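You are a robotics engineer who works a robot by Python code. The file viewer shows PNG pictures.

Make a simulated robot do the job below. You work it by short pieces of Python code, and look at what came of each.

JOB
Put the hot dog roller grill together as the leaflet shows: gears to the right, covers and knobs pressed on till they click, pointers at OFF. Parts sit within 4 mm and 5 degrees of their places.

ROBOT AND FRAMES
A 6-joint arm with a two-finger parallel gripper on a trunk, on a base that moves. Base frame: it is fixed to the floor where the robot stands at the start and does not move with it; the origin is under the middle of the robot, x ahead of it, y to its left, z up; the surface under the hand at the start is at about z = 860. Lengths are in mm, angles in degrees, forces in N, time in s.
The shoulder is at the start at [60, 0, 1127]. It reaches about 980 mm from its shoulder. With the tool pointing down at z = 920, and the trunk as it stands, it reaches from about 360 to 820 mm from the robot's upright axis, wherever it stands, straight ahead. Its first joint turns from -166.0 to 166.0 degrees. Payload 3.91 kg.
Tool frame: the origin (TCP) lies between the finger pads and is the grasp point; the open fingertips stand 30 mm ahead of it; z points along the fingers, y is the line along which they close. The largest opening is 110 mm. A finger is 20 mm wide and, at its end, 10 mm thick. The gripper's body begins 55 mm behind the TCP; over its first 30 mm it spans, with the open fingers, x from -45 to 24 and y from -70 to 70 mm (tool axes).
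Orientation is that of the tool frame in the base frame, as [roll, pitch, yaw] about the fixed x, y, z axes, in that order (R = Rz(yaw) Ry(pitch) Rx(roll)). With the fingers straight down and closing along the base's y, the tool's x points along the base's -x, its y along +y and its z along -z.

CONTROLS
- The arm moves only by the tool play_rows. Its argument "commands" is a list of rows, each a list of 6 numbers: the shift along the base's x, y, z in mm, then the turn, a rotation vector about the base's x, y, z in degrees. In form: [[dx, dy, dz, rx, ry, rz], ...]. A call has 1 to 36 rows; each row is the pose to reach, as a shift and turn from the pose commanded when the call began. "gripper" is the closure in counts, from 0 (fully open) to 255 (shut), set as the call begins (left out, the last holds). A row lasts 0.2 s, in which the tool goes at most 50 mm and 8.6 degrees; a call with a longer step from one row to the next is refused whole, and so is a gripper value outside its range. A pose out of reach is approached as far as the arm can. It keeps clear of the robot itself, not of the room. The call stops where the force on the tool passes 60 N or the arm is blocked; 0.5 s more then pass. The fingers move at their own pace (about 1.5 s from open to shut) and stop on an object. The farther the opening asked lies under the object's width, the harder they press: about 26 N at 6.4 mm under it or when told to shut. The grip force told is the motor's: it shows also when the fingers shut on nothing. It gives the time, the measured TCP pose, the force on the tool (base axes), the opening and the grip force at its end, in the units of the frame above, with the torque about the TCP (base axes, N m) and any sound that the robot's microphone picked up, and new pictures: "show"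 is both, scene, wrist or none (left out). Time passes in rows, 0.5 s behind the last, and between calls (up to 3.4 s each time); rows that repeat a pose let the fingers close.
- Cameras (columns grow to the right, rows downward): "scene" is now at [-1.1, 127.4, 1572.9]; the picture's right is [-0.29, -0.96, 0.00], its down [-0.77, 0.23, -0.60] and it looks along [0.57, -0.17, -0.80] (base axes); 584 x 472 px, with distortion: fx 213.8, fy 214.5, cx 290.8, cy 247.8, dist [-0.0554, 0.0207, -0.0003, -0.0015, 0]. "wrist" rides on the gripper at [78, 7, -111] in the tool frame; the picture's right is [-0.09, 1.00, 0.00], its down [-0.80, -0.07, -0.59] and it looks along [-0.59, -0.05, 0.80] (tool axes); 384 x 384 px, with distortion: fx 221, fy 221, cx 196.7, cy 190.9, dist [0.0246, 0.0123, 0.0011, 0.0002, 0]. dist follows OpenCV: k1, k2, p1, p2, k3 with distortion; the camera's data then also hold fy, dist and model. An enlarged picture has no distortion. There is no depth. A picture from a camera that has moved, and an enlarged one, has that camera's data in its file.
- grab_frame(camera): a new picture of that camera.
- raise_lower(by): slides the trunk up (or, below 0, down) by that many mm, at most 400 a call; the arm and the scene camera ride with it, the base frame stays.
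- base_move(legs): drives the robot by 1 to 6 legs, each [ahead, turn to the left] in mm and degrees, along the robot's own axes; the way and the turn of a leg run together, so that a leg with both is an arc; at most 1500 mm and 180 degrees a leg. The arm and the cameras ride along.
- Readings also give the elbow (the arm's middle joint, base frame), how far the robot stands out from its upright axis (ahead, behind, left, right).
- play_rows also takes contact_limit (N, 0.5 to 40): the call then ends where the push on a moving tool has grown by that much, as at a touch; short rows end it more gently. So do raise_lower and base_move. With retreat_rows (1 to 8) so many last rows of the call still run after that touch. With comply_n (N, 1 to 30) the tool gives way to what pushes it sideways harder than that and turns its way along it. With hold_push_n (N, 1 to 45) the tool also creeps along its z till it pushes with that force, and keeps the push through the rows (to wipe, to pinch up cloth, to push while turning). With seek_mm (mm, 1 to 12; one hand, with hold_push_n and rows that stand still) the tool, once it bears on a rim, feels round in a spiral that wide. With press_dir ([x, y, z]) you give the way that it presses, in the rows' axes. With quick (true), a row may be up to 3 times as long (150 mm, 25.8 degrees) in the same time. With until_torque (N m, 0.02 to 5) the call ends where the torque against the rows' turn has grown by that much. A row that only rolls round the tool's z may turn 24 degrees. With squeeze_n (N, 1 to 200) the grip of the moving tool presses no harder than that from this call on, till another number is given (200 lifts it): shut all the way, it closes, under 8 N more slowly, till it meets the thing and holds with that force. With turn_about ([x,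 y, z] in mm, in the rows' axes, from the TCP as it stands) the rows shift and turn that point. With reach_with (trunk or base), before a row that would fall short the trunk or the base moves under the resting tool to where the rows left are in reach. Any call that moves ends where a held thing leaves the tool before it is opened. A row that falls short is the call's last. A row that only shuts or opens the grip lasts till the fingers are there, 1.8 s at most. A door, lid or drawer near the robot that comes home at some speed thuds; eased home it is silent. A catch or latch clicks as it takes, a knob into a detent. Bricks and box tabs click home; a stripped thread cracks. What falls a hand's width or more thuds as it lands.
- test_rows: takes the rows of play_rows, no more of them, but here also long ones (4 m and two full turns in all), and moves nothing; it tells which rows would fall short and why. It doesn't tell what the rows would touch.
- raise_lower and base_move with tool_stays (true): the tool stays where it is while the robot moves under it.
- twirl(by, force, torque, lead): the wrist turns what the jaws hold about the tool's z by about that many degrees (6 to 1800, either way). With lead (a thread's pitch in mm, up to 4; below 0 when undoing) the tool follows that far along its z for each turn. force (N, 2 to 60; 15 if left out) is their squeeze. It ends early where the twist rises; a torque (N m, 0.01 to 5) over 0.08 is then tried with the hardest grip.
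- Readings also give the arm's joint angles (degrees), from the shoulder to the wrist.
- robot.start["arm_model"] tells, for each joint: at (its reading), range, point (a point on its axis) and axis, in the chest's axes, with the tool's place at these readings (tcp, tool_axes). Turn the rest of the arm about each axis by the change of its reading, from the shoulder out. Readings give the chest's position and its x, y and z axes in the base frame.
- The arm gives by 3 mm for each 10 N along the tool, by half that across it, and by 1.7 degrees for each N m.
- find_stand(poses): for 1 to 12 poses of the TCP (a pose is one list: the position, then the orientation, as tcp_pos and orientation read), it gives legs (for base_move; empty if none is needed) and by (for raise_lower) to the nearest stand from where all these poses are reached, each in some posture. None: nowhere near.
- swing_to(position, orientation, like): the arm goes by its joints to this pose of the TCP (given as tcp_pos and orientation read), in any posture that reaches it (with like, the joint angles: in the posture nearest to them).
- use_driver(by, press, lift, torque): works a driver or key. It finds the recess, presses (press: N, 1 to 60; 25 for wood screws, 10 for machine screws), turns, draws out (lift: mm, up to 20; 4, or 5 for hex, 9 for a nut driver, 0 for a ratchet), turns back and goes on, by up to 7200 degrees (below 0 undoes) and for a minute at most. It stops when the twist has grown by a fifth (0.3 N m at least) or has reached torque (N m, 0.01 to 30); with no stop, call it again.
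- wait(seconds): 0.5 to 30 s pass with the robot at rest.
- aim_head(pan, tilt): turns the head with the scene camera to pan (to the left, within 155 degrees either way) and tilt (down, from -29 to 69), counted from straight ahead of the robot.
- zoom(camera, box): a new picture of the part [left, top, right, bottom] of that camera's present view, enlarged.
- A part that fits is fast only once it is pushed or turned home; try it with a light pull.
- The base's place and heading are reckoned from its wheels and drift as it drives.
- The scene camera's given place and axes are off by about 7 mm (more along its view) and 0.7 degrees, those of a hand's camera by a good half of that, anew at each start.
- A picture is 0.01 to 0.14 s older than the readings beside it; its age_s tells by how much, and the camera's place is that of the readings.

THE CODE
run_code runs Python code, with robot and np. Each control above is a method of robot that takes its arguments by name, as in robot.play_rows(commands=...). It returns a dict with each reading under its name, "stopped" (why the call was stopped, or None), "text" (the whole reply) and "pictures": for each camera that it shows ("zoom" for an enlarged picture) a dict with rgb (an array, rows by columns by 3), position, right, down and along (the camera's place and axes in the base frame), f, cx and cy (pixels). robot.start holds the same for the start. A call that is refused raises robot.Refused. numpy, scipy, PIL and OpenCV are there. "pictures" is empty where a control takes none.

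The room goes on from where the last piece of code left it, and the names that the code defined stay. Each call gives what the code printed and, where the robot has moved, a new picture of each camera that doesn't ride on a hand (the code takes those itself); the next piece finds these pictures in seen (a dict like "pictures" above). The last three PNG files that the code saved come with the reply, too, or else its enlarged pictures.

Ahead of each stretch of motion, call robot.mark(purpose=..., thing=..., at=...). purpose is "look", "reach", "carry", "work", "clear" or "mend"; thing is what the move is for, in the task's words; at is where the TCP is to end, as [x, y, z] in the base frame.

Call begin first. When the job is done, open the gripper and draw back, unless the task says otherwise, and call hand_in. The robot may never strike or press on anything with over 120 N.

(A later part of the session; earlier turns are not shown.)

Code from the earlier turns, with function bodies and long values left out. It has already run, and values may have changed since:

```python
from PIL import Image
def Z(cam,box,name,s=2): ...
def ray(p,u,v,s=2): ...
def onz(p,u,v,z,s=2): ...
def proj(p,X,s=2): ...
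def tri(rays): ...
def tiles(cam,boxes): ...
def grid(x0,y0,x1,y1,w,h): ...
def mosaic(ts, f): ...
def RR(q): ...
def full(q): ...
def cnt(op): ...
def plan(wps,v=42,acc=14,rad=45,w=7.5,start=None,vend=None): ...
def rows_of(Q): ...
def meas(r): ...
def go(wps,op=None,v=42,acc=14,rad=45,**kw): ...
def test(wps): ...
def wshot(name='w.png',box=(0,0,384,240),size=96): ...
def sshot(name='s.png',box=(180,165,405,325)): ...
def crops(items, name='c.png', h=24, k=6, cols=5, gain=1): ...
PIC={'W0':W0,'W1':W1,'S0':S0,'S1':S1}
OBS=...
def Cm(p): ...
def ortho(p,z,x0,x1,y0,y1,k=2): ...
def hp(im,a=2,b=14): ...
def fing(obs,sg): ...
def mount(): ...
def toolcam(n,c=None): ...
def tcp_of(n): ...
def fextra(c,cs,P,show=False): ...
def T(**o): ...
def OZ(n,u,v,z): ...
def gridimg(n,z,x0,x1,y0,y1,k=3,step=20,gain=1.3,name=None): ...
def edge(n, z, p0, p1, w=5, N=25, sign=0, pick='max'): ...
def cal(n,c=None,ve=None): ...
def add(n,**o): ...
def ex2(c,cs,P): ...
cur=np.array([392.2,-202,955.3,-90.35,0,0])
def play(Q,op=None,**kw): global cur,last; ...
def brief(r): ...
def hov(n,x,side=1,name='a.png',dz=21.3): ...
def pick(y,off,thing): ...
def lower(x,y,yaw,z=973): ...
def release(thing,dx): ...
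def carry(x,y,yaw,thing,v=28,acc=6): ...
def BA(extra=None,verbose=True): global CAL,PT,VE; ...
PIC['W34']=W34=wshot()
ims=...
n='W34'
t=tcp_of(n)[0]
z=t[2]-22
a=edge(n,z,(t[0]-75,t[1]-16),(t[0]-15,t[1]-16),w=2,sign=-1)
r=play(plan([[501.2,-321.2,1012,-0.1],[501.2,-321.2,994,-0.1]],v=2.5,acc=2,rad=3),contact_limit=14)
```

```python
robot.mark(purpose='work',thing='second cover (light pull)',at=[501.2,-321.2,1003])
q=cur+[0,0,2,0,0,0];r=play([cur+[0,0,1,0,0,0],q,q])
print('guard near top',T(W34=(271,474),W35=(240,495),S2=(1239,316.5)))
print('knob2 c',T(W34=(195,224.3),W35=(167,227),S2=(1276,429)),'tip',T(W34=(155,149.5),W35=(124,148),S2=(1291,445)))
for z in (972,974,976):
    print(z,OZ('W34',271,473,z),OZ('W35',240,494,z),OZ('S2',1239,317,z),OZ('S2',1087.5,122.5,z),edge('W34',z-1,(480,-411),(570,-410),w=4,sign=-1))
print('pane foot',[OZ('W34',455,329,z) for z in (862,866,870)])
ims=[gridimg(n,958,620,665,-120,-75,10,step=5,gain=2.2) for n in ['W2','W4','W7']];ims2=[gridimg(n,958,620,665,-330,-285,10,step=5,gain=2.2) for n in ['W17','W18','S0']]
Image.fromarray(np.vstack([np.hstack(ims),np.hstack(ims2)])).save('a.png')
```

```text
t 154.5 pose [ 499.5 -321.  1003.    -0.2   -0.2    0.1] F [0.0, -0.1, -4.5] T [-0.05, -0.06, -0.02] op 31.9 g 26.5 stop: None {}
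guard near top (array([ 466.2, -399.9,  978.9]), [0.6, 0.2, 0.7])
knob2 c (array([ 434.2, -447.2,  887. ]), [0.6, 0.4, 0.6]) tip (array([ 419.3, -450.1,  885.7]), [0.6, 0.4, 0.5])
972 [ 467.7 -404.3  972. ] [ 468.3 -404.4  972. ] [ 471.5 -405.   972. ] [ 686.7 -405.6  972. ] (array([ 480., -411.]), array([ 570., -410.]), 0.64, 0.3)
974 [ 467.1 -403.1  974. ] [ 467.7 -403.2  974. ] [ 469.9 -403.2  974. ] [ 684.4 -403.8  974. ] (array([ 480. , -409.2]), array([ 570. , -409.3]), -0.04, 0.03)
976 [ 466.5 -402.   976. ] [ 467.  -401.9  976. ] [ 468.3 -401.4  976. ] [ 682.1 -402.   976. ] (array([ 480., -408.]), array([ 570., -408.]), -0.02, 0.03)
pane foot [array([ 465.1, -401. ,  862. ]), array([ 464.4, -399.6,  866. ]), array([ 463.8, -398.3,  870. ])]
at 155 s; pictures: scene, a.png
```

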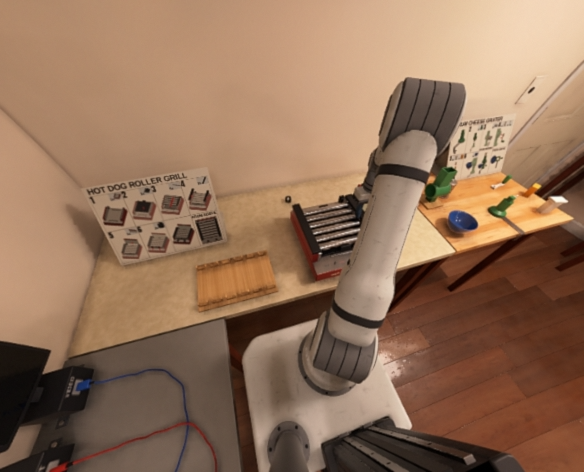

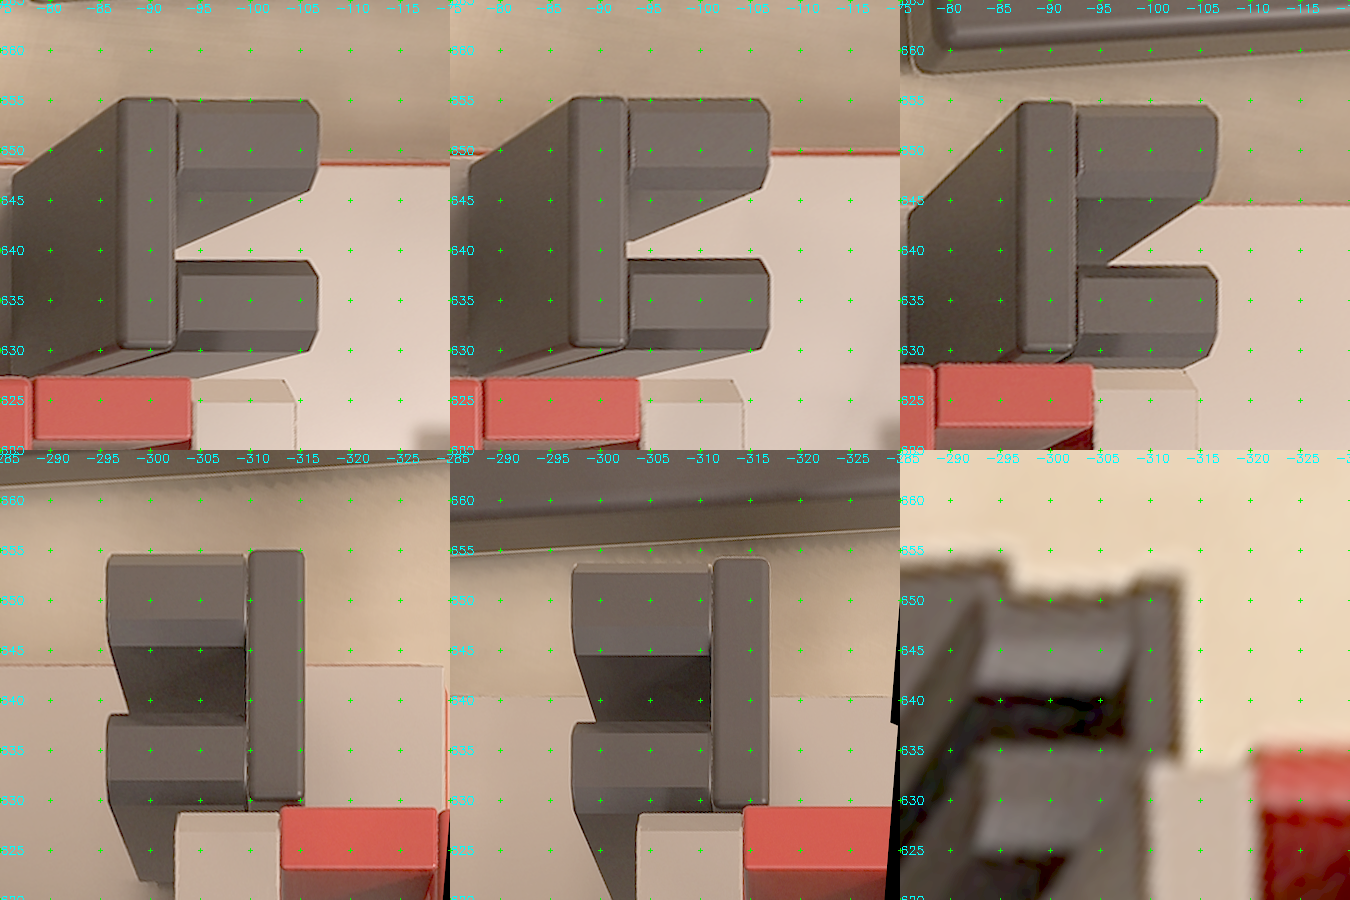

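```python
robot.mark(purpose='clear',thing='second cover',at=[501.2,-321.2,1030])
r=play([cur],op=40)
robot.mark(purpose='reach',thing='guard (by its red rail)',at=[547,-400,989])
r=play(plan([[cur[0],cur[1],1034,0],[547,-400,1034,0],[547,-400,989,0]],v=28,acc=9,rad=[14,16]))
assert np.linalg.norm(r['ft_force'])<4
PIC['W36']=W36=wshot();t=tcp_of('W36')[0];print(t)
for z in (975,977,979): print(edge('W36',z,(475,-406),(530,-406),w=4,sign=-1),edge('W36',z,(475,-394),(530,-394),w=4,sign=1))
```

```text
t 155.3 pose [ 501.8 -321.3 1003.6   -0.2   -0.3    0.1] F [0.4, 0.0, -0.7] T [0.0, -0.02, 0.02] op 40.2 g 0.1 stop: None {'mean force': [-0.56, 0.05, -1.31]}
t 157.5 pose [ 547.  -400.2  988.4   -0.2   -0.2    0.1] F [0.2, -0.2, -0.3] T [0.01, 0.0, 0.01] op 40.2 g 0.0 stop: None {}
[ 547.4 -401.3  987.6]
(array([ 475. , -406.6]), array([ 530. , -406.6]), 0.0, 0.01) (array([ 475. , -394.2]), array([ 530. , -394.2]), 0.01, 0.01)
(array([ 475. , -406.3]), array([ 530. , -406.3]), -0.06, 0.02) (array([ 475. , -394.2]), array([ 530. , -394.2]), -0.0, 0.02)
(array([ 475. , -406.1]), array([ 530. , -406.1]), -0.02, 0.01) (array([ 475. , -394.1]), array([ 530. , -394.1]), -0.01, 0.03)
at 157 s; pictures: scene, w.png
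```

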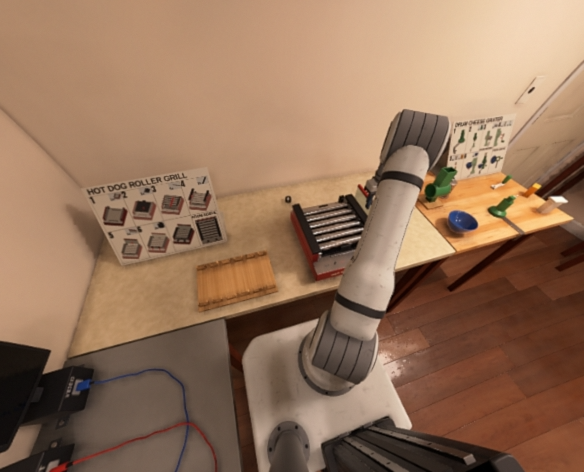

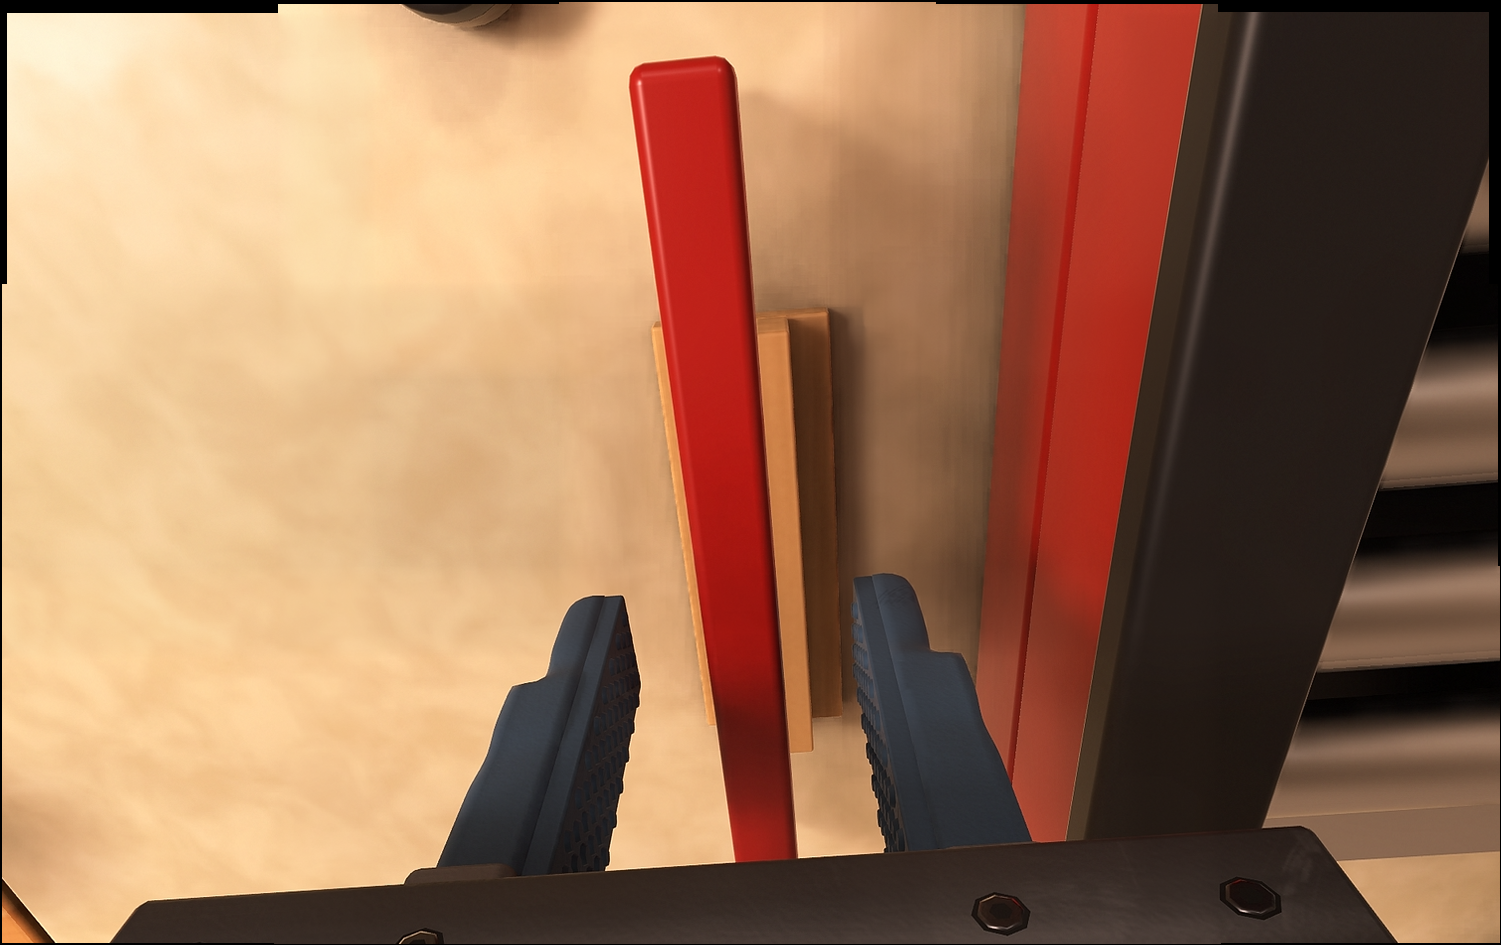

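```python
r=play([cur+[0,0.9,0,0,0,0]],op=0)
assert 10<r['opening']<13
PIC['W37']=W37=wshot('w0.png',box=(100,0,280,240));print(tcp_of('W37')[0])
print(onz(toolcam('W36'),682,59.5,11,1))
robot.mark(purpose='carry',thing='guard',at=[643,-177.5,1044])
r=play(plan([[cur[0],cur[1],1135,0],[642.8,-177.8,1135,-90],[642.8,-177.8,1090,-90]],v=22,acc=4.5,rad=[22,16]))
PIC['W38']=W38=wshot();print(tcp_of('W38')[0]);PIC['S38']=S38=sshot(box=(260,130,405,275))
```

```text
t 158.2 pose [ 547.4 -400.2  987.1   -0.2   -0.2    0.1] F [0.0, -0.2, -0.5] T [0.0, 0.01, -0.01] op 11.6 g 26.0 stop: None {}
[ 546.8 -401.1  987.4]
[83.6  1.3 11. ]
t 163.7 pose [ 644.5 -178.7 1088.1  -89.8    0.1    0.2] F [-1.0, -0.1, -1.9] T [0.05, -0.01, 0.0] op 11.5 g 25.9 stop: None {}
[ 642.6 -177.4 1088. ]
at 164 s; pictures: scene, w0.png, w.png, s.png
```

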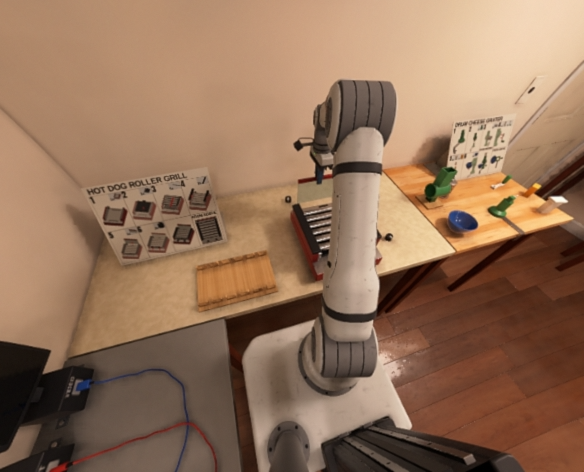

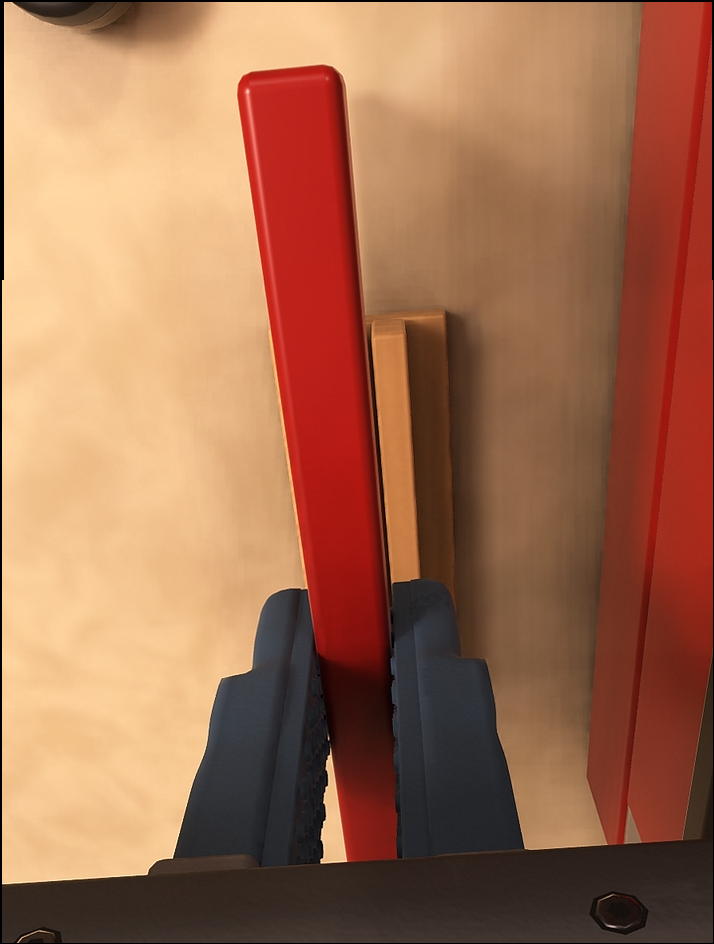

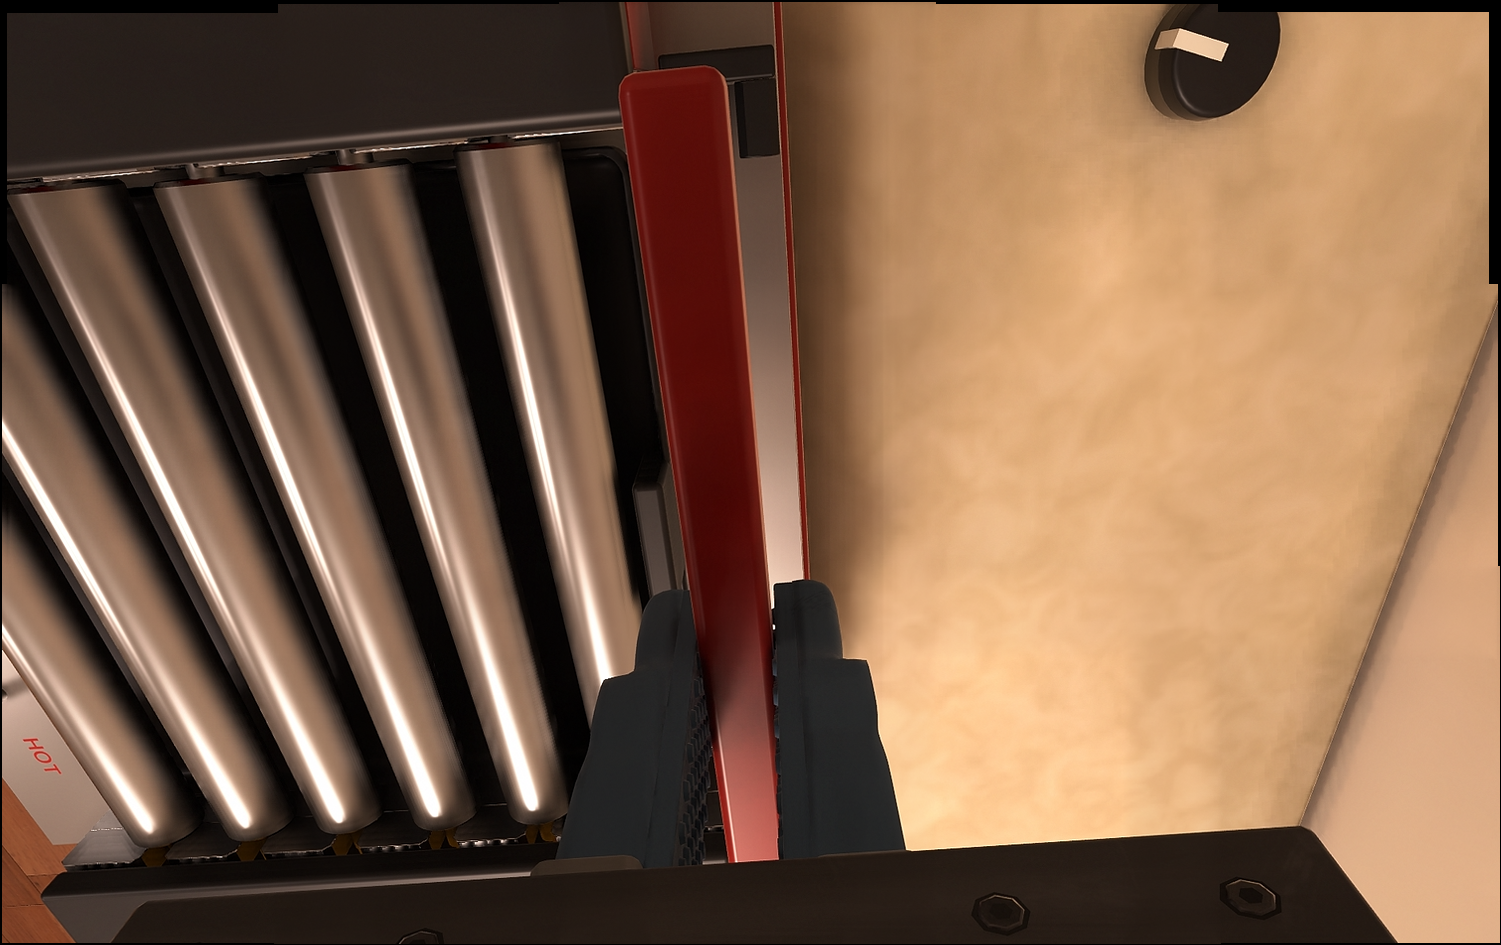

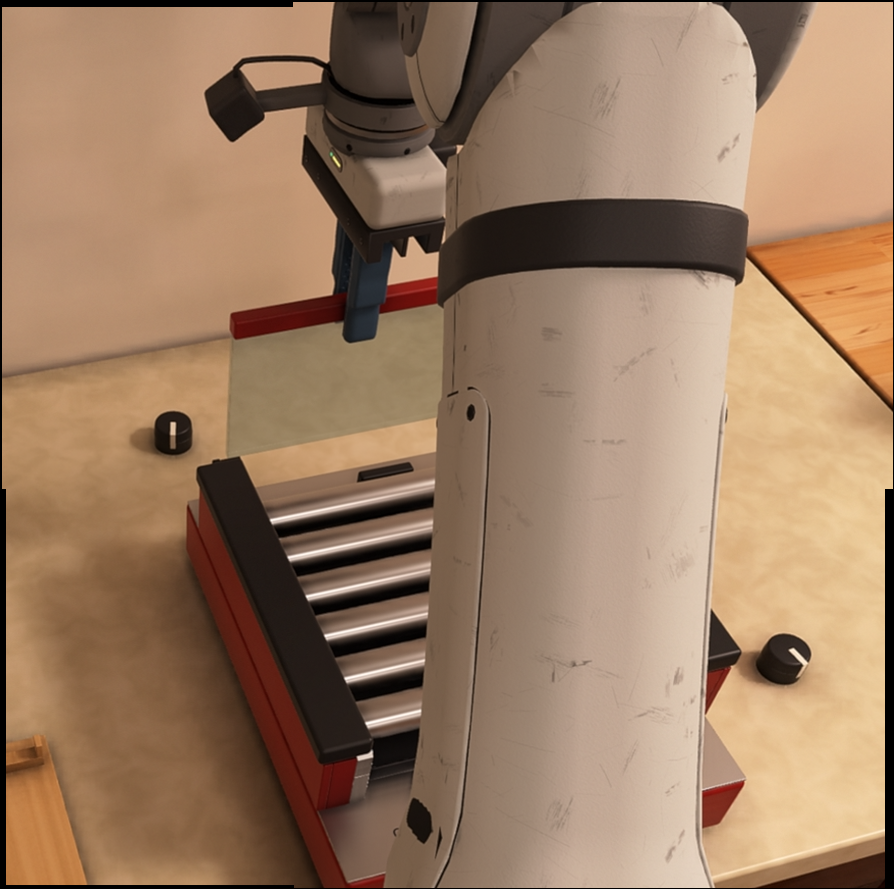

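```python
t=tcp_of('W38')[0]
ims=[gridimg('W38',z,620,665,-120,-75,12,step=5,gain=2.4) for z in (954.5,t[2]-11)]
Image.fromarray(np.hstack(ims)).save('a.png')
print(edge('W38',t[2]-11,(648.6,-105),(648.6,-160),w=2,sign=1),edge('W38',919,(657,-120),(657,-250),w=2,sign=-1))
def onx(n,u,v,x):
    o,d=ray(cal(n),u,v,1);return o+d*(x-o[0])/d[0]
print([onx('S38',*q,x) for q,x in [((231,345),646),((226.5,450),646),((245,457),640),((430,425),640)]])
crops([(S38,229,400,'pane')],'b.png',h=70,k=6,cols=1)
```

```text
(array([ 647.9, -105. ]), array([ 648.3, -160. ]), -89.67, 0.03) (array([ 657.2, -120. ]), array([ 657.1, -250. ]), -90.05, 0.03)
[array([ 646. ,  -95.8, 1057.7]), array([646. , -95.5, 970.4]), array([ 640. , -107.3,  966.2]), array([ 640. , -247.2,  962.6])]
at 164 s; pictures: a.png, b.png
```

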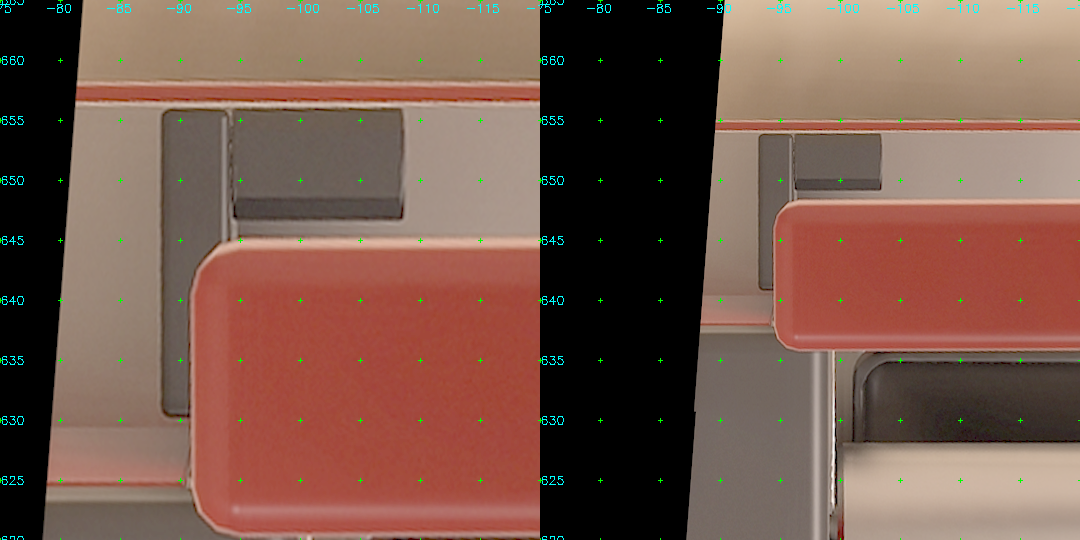

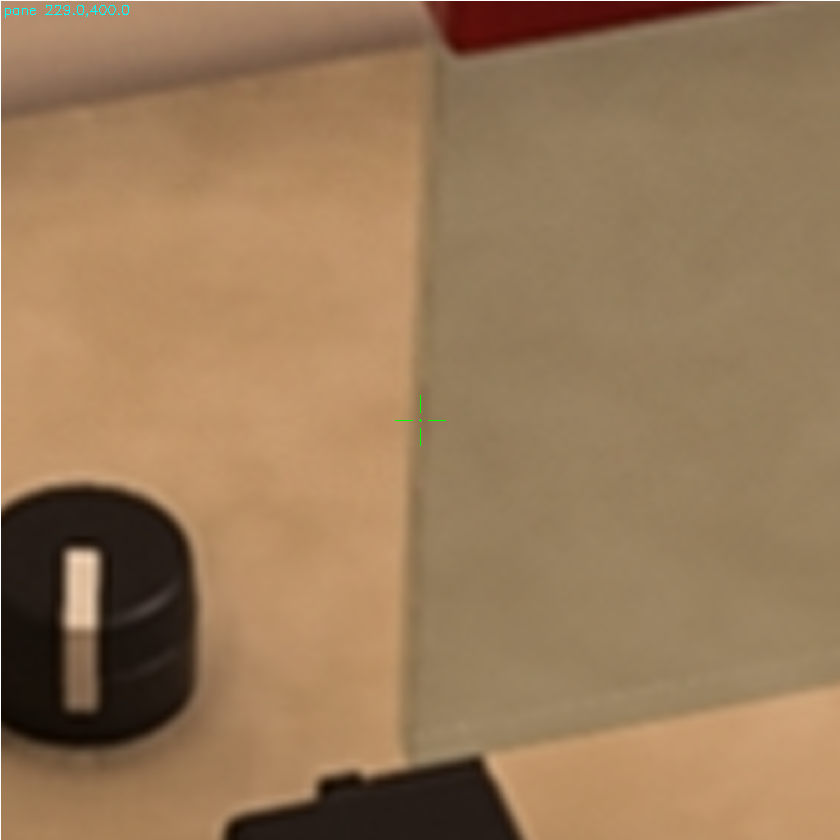

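```python
print([onx('S38',*q,640) for q in [(240.7,455.8),(299,443.8)]])
r=play(plan([[643.4,-178.9,1086,-90.3],[643.4,-178.9,1040,-90.3]],v=4.5,acc=2,rad=2),contact_limit=3.5)
PIC['W39']=W39=wshot();print(tcp_of('W39')[0],cur);PIC['S39']=S39=sshot(box=(260,130,405,275))
```

```text
[array([ 640. , -104.1,  968.1]), array([ 640. , -147. ,  968.8])]
t 166.7 pose [ 645.3 -178.7 1039.   -90.4    0.1    0.3] F [-0.6, -0.6, -2.1] T [0.06, -0.03, 0.01] op 11.5 g 25.9 stop: None {}
[ 645.3 -179.4 1039.7] [ 643.4 -178.9 1040.   -90.3    0.     0. ]
at 167 s; pictures: scene, w.png, s.png
```

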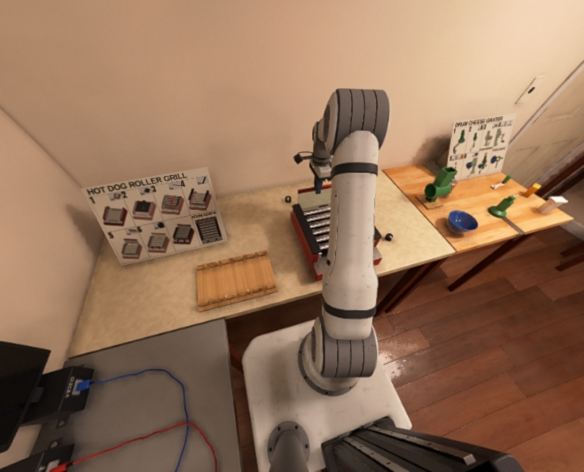

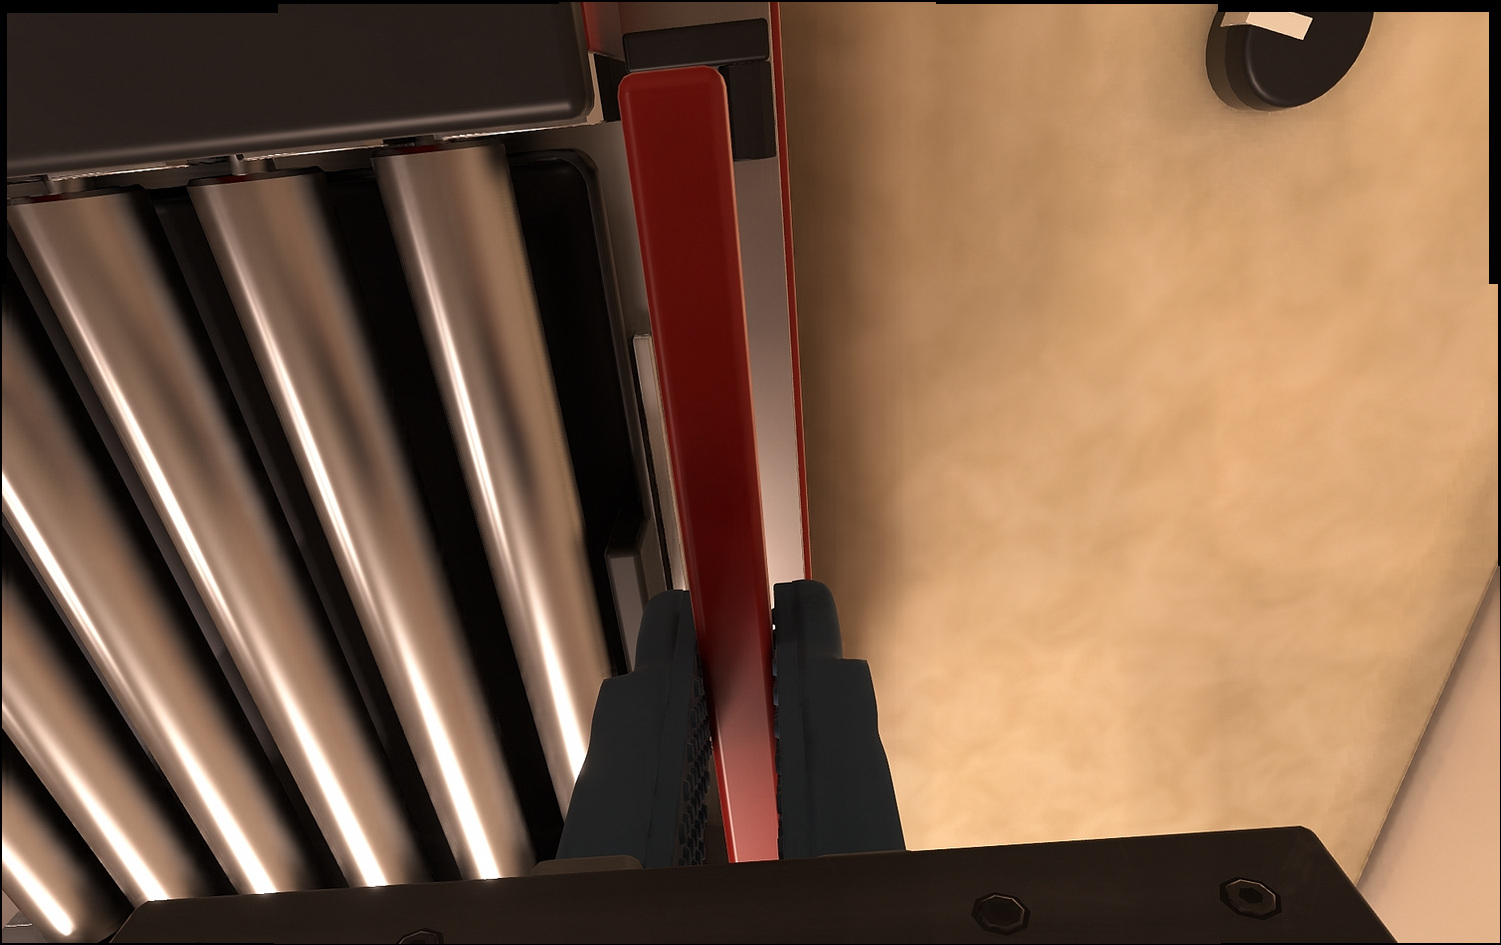

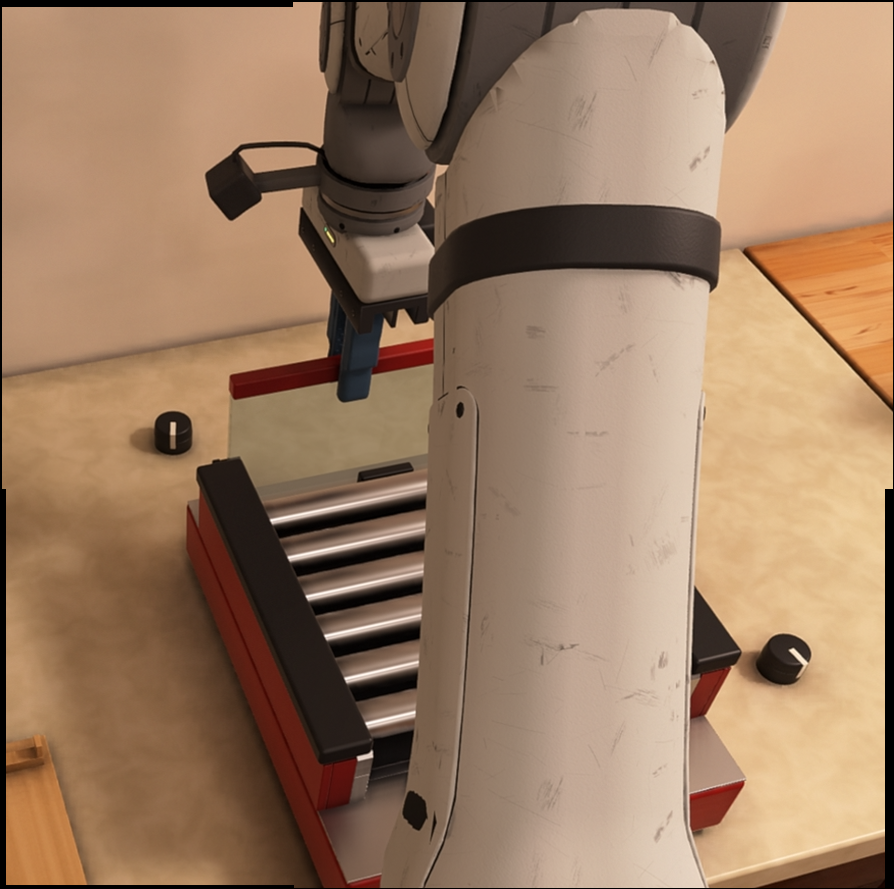

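```python
r=play(plan([[643.2,-178.9,1034,-90.3]],v=2,acc=2),contact_limit=4)
PIC['W40']=W40=wshot(None,box=(100,0,384,120));print(tcp_of('W40')[0],cur)
add('kn1c',W38=(1225.5,53),W39=(1308.3,29.3));add('kn1t',W38=(1176.5,37.5))
crops([(W38,1225.5,53,'c'),(W38,1176.5,37.5,'t'),(W39,1308.3,29.3,'c'),(W38,1159,41.5,'b')],'b.png',cols=4)
print(T(**OBS['kn1c']),T(**OBS['kn1t']))
ims=[gridimg(n,881,760,810,-122,-72,7,step=5,gain=2) for n in ['W4','W17','W38','S39']]
ims2=[gridimg(n,881,410,460,-475,-425,7,step=5,gain=2) for n in ['W34','W35','S2','S39']]
Image.fromarray(np.vstack([np.hstack(ims),np.hstack(ims2)])).save('a.png')
```

```text
t 167.8 pose [ 645.5 -178.7 1039.   -90.4    0.1    0.3] F [0.0, 0.2, -1.4] T [0.04, 0.06, 0.04] op 11.5 g 25.4 stop: stopped in row 3: the force on the tool changed by as much as was asked; the commanded pose now lies on the row's line, as far along as the tool got {}
[ 645.4 -179.4 1039.7] [ 643.4 -178.9 1039.1  -90.3    0.     0. ]
(array([786.8, -96.9, 882.1]), [0.6, 0.1, 0.9, 0.5, 1.6]) (array([771.5, -92.4, 881.7]), [0.2, 0.3, 0.3, 0.6])
at 168 s; pictures: scene, b.png, a.png
```

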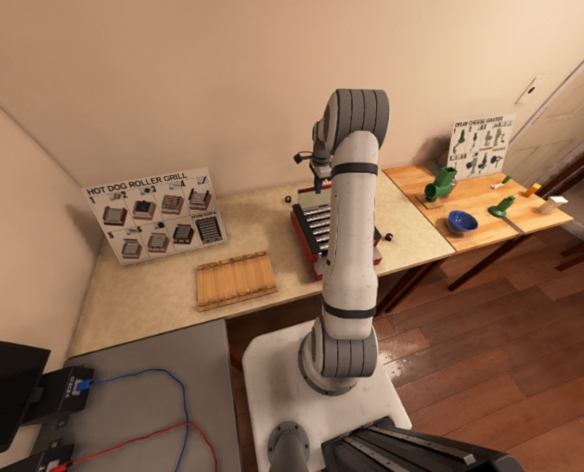

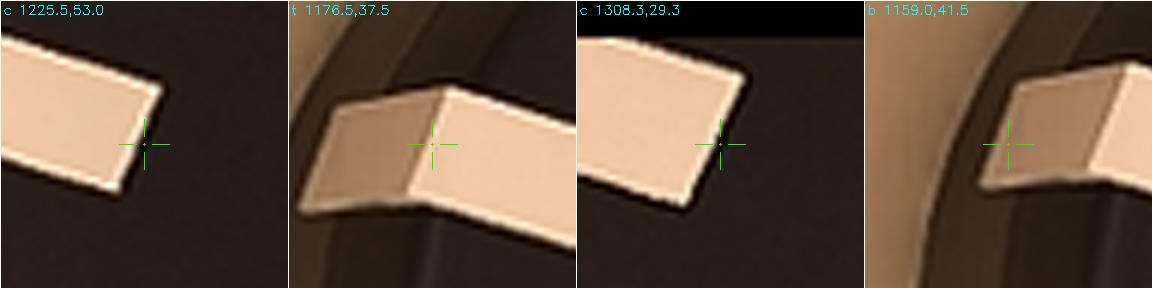

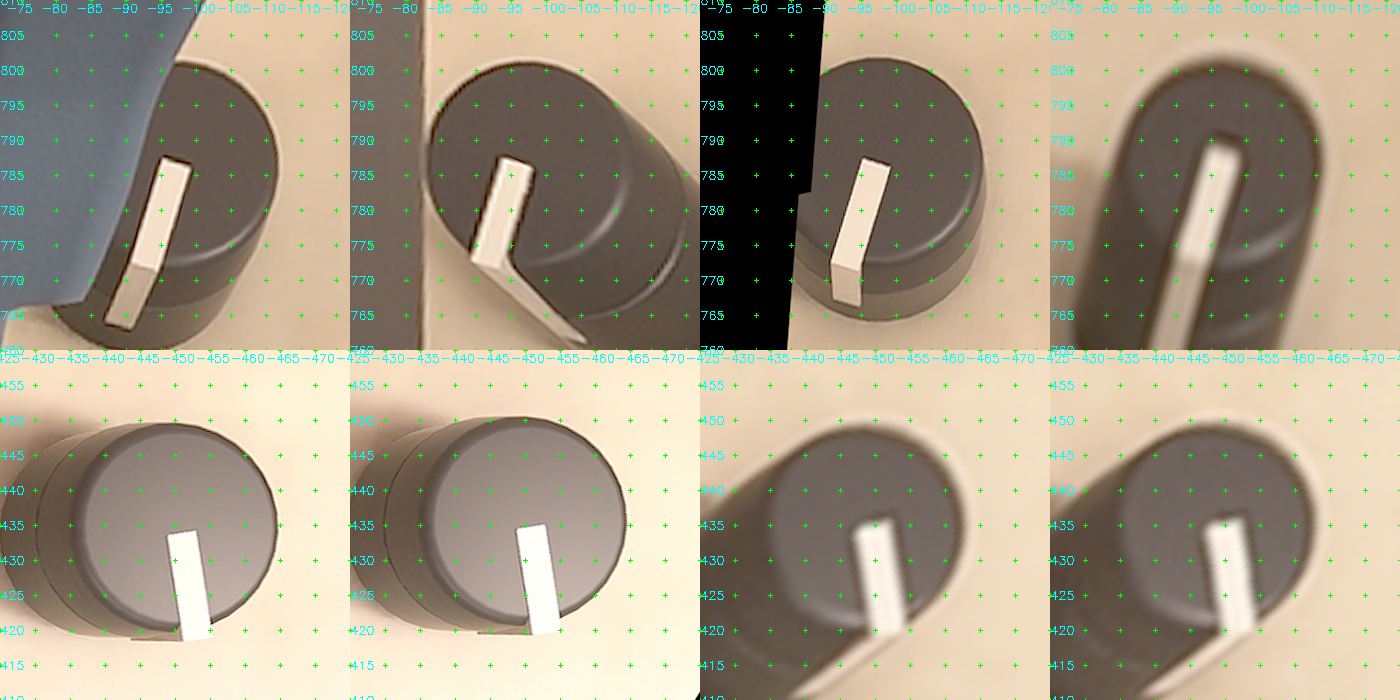

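```python
test([[786,-97,1000,-16.4],[786,-97,897,-16.4],[700,-60,1060,-30],[348.5,-147,1040,-90],[348.5,-147,950,-90]])
robot.mark(purpose='clear',thing='guard',at=[643.4,-178.9,1080])
r=play([cur],op=44)
robot.mark(purpose='reach',thing='first knob',at=[786.8,-97,897])
r=play(plan([[cur[0],cur[1],1092,cur[3]],[785.8,-96.7,1050,-16.4],[785.8,-96.7,925,-16.4]],v=36,acc=10,rad=[18,45]))
PIC['W41']=W41=wshot();print(tcp_of('W41')[0]);PIC['S41']=S41=sshot(box=(260,130,405,275))
gridimg('W41',881.5,760,810,-122,-72,12,step=5,gain=2,name='a.png');
```

```text
every row is in reach
t 168.6 pose [ 645.8 -178.6 1038.7  -90.4    0.1    0.3] F [0.3, -1.1, 0.2] T [-0.02, 0.03, 0.01] op 43.5 g 0.1 stop: None {'mean force': [-0.25, -0.13, -0.51]}
t 172.9 pose [785.9 -96.9 925.8 -16.6  -0.    0.2] F [0.7, -0.3, 1.4] T [0.01, 0.01, 0.01] op 43.5 g 0.1 stop: None {}
[786.3 -97.7 925.9]
at 173 s; pictures: scene, w.png, s.png, a.png
```

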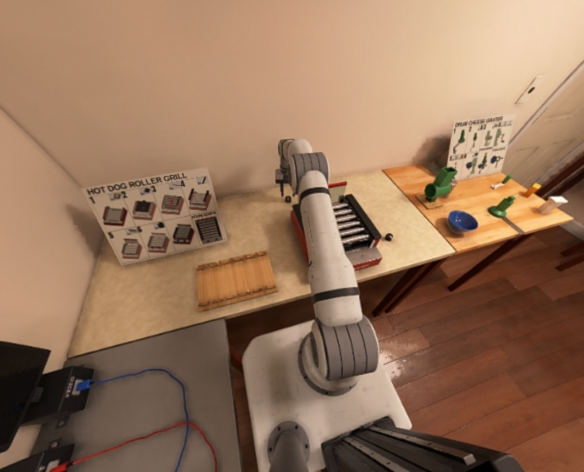

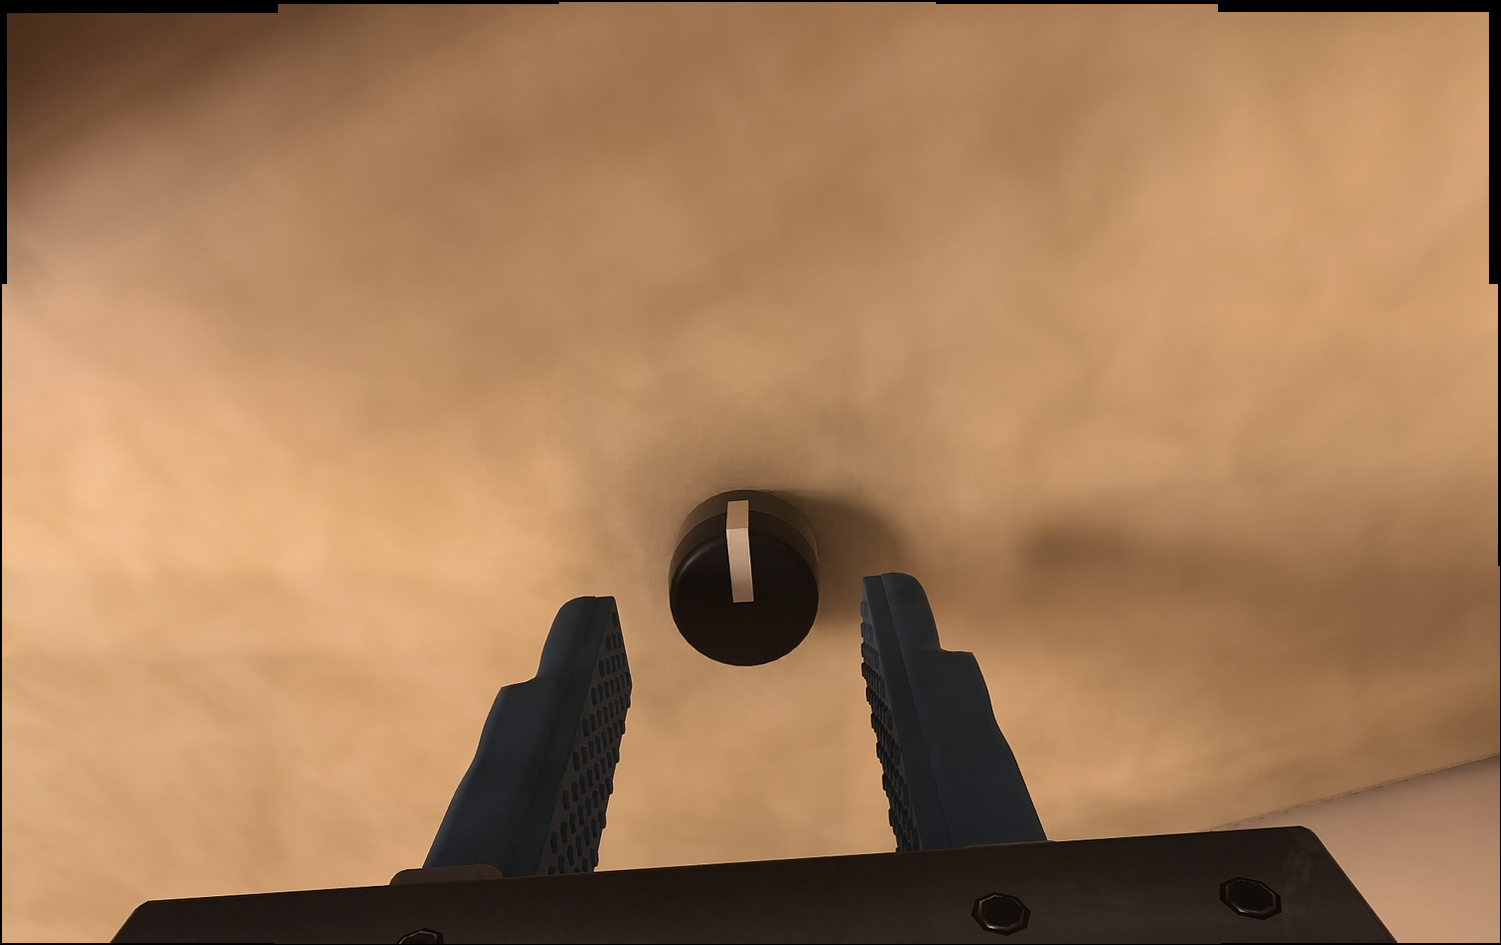

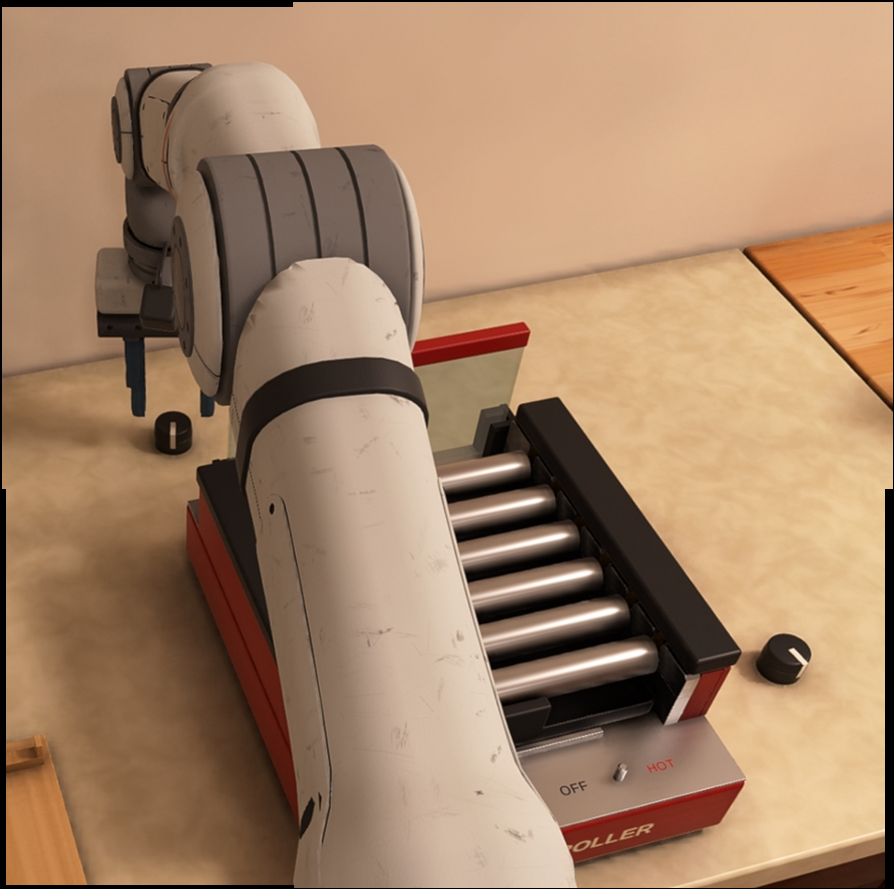

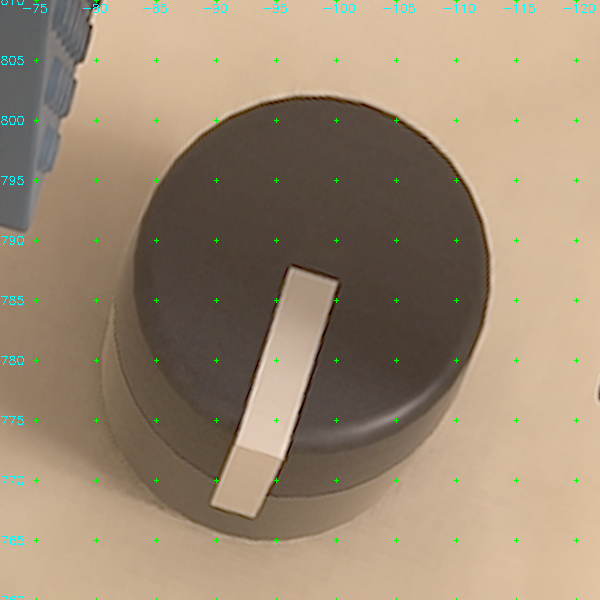

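```python
r=play(plan([[786.6,-97.1,897,-16.4]],v=14,acc=8))
r=play([cur],op=0)
assert 28<r['opening']<31.5
PIC['W42']=W42=wshot(None);print(tcp_of('W42')[0])
robot.mark(purpose='carry',thing='first knob',at=[348.3,-147,959])
r=play(plan([[786.6,-97.1,1100,-16.4],[560,-122,1100,-56],[348,-146.8,1070,-90],[348,-146.8,977,-90]],v=38,acc=9,rad=[70,60,50]))
print(r['joint angles'])
PIC['W43']=W43=wshot();print(tcp_of('W43')[0]);PIC['S43']=S43=sshot(box=(260,150,405,295))
```

```text
t 174.1 pose [788.  -96.  897.2 -16.6  -0.    0.2] F [0.3, -0.3, 0.9] T [-0.01, 0.01, -0.01] op 43.5 g 0.0 stop: None {}
t 175.0 pose [786.7 -98.2 899.5 -16.6  -0.1   0.2] F [-0.1, 0.2, 1.1] T [-0.01, 0.0, -0.03] op 30.9 g 26.5 stop: None {'mean force': [0.11, -0.26, 0.63]}
[786.8 -98.2 898.6]
t 180.0 pose [ 348.2 -147.1  977.1  -90.1   -0.1    0.4] F [0.1, 0.0, -0.9] T [0.04, 0.01, -0.03] op 30.9 g 26.3 stop: None {}
[26.9, 14.6, 0.0, 140.9, -0.4, 24.7, 63.5]
[ 347.3 -147.4  977.9]
at 180 s; pictures: scene, w.png, s.png
```

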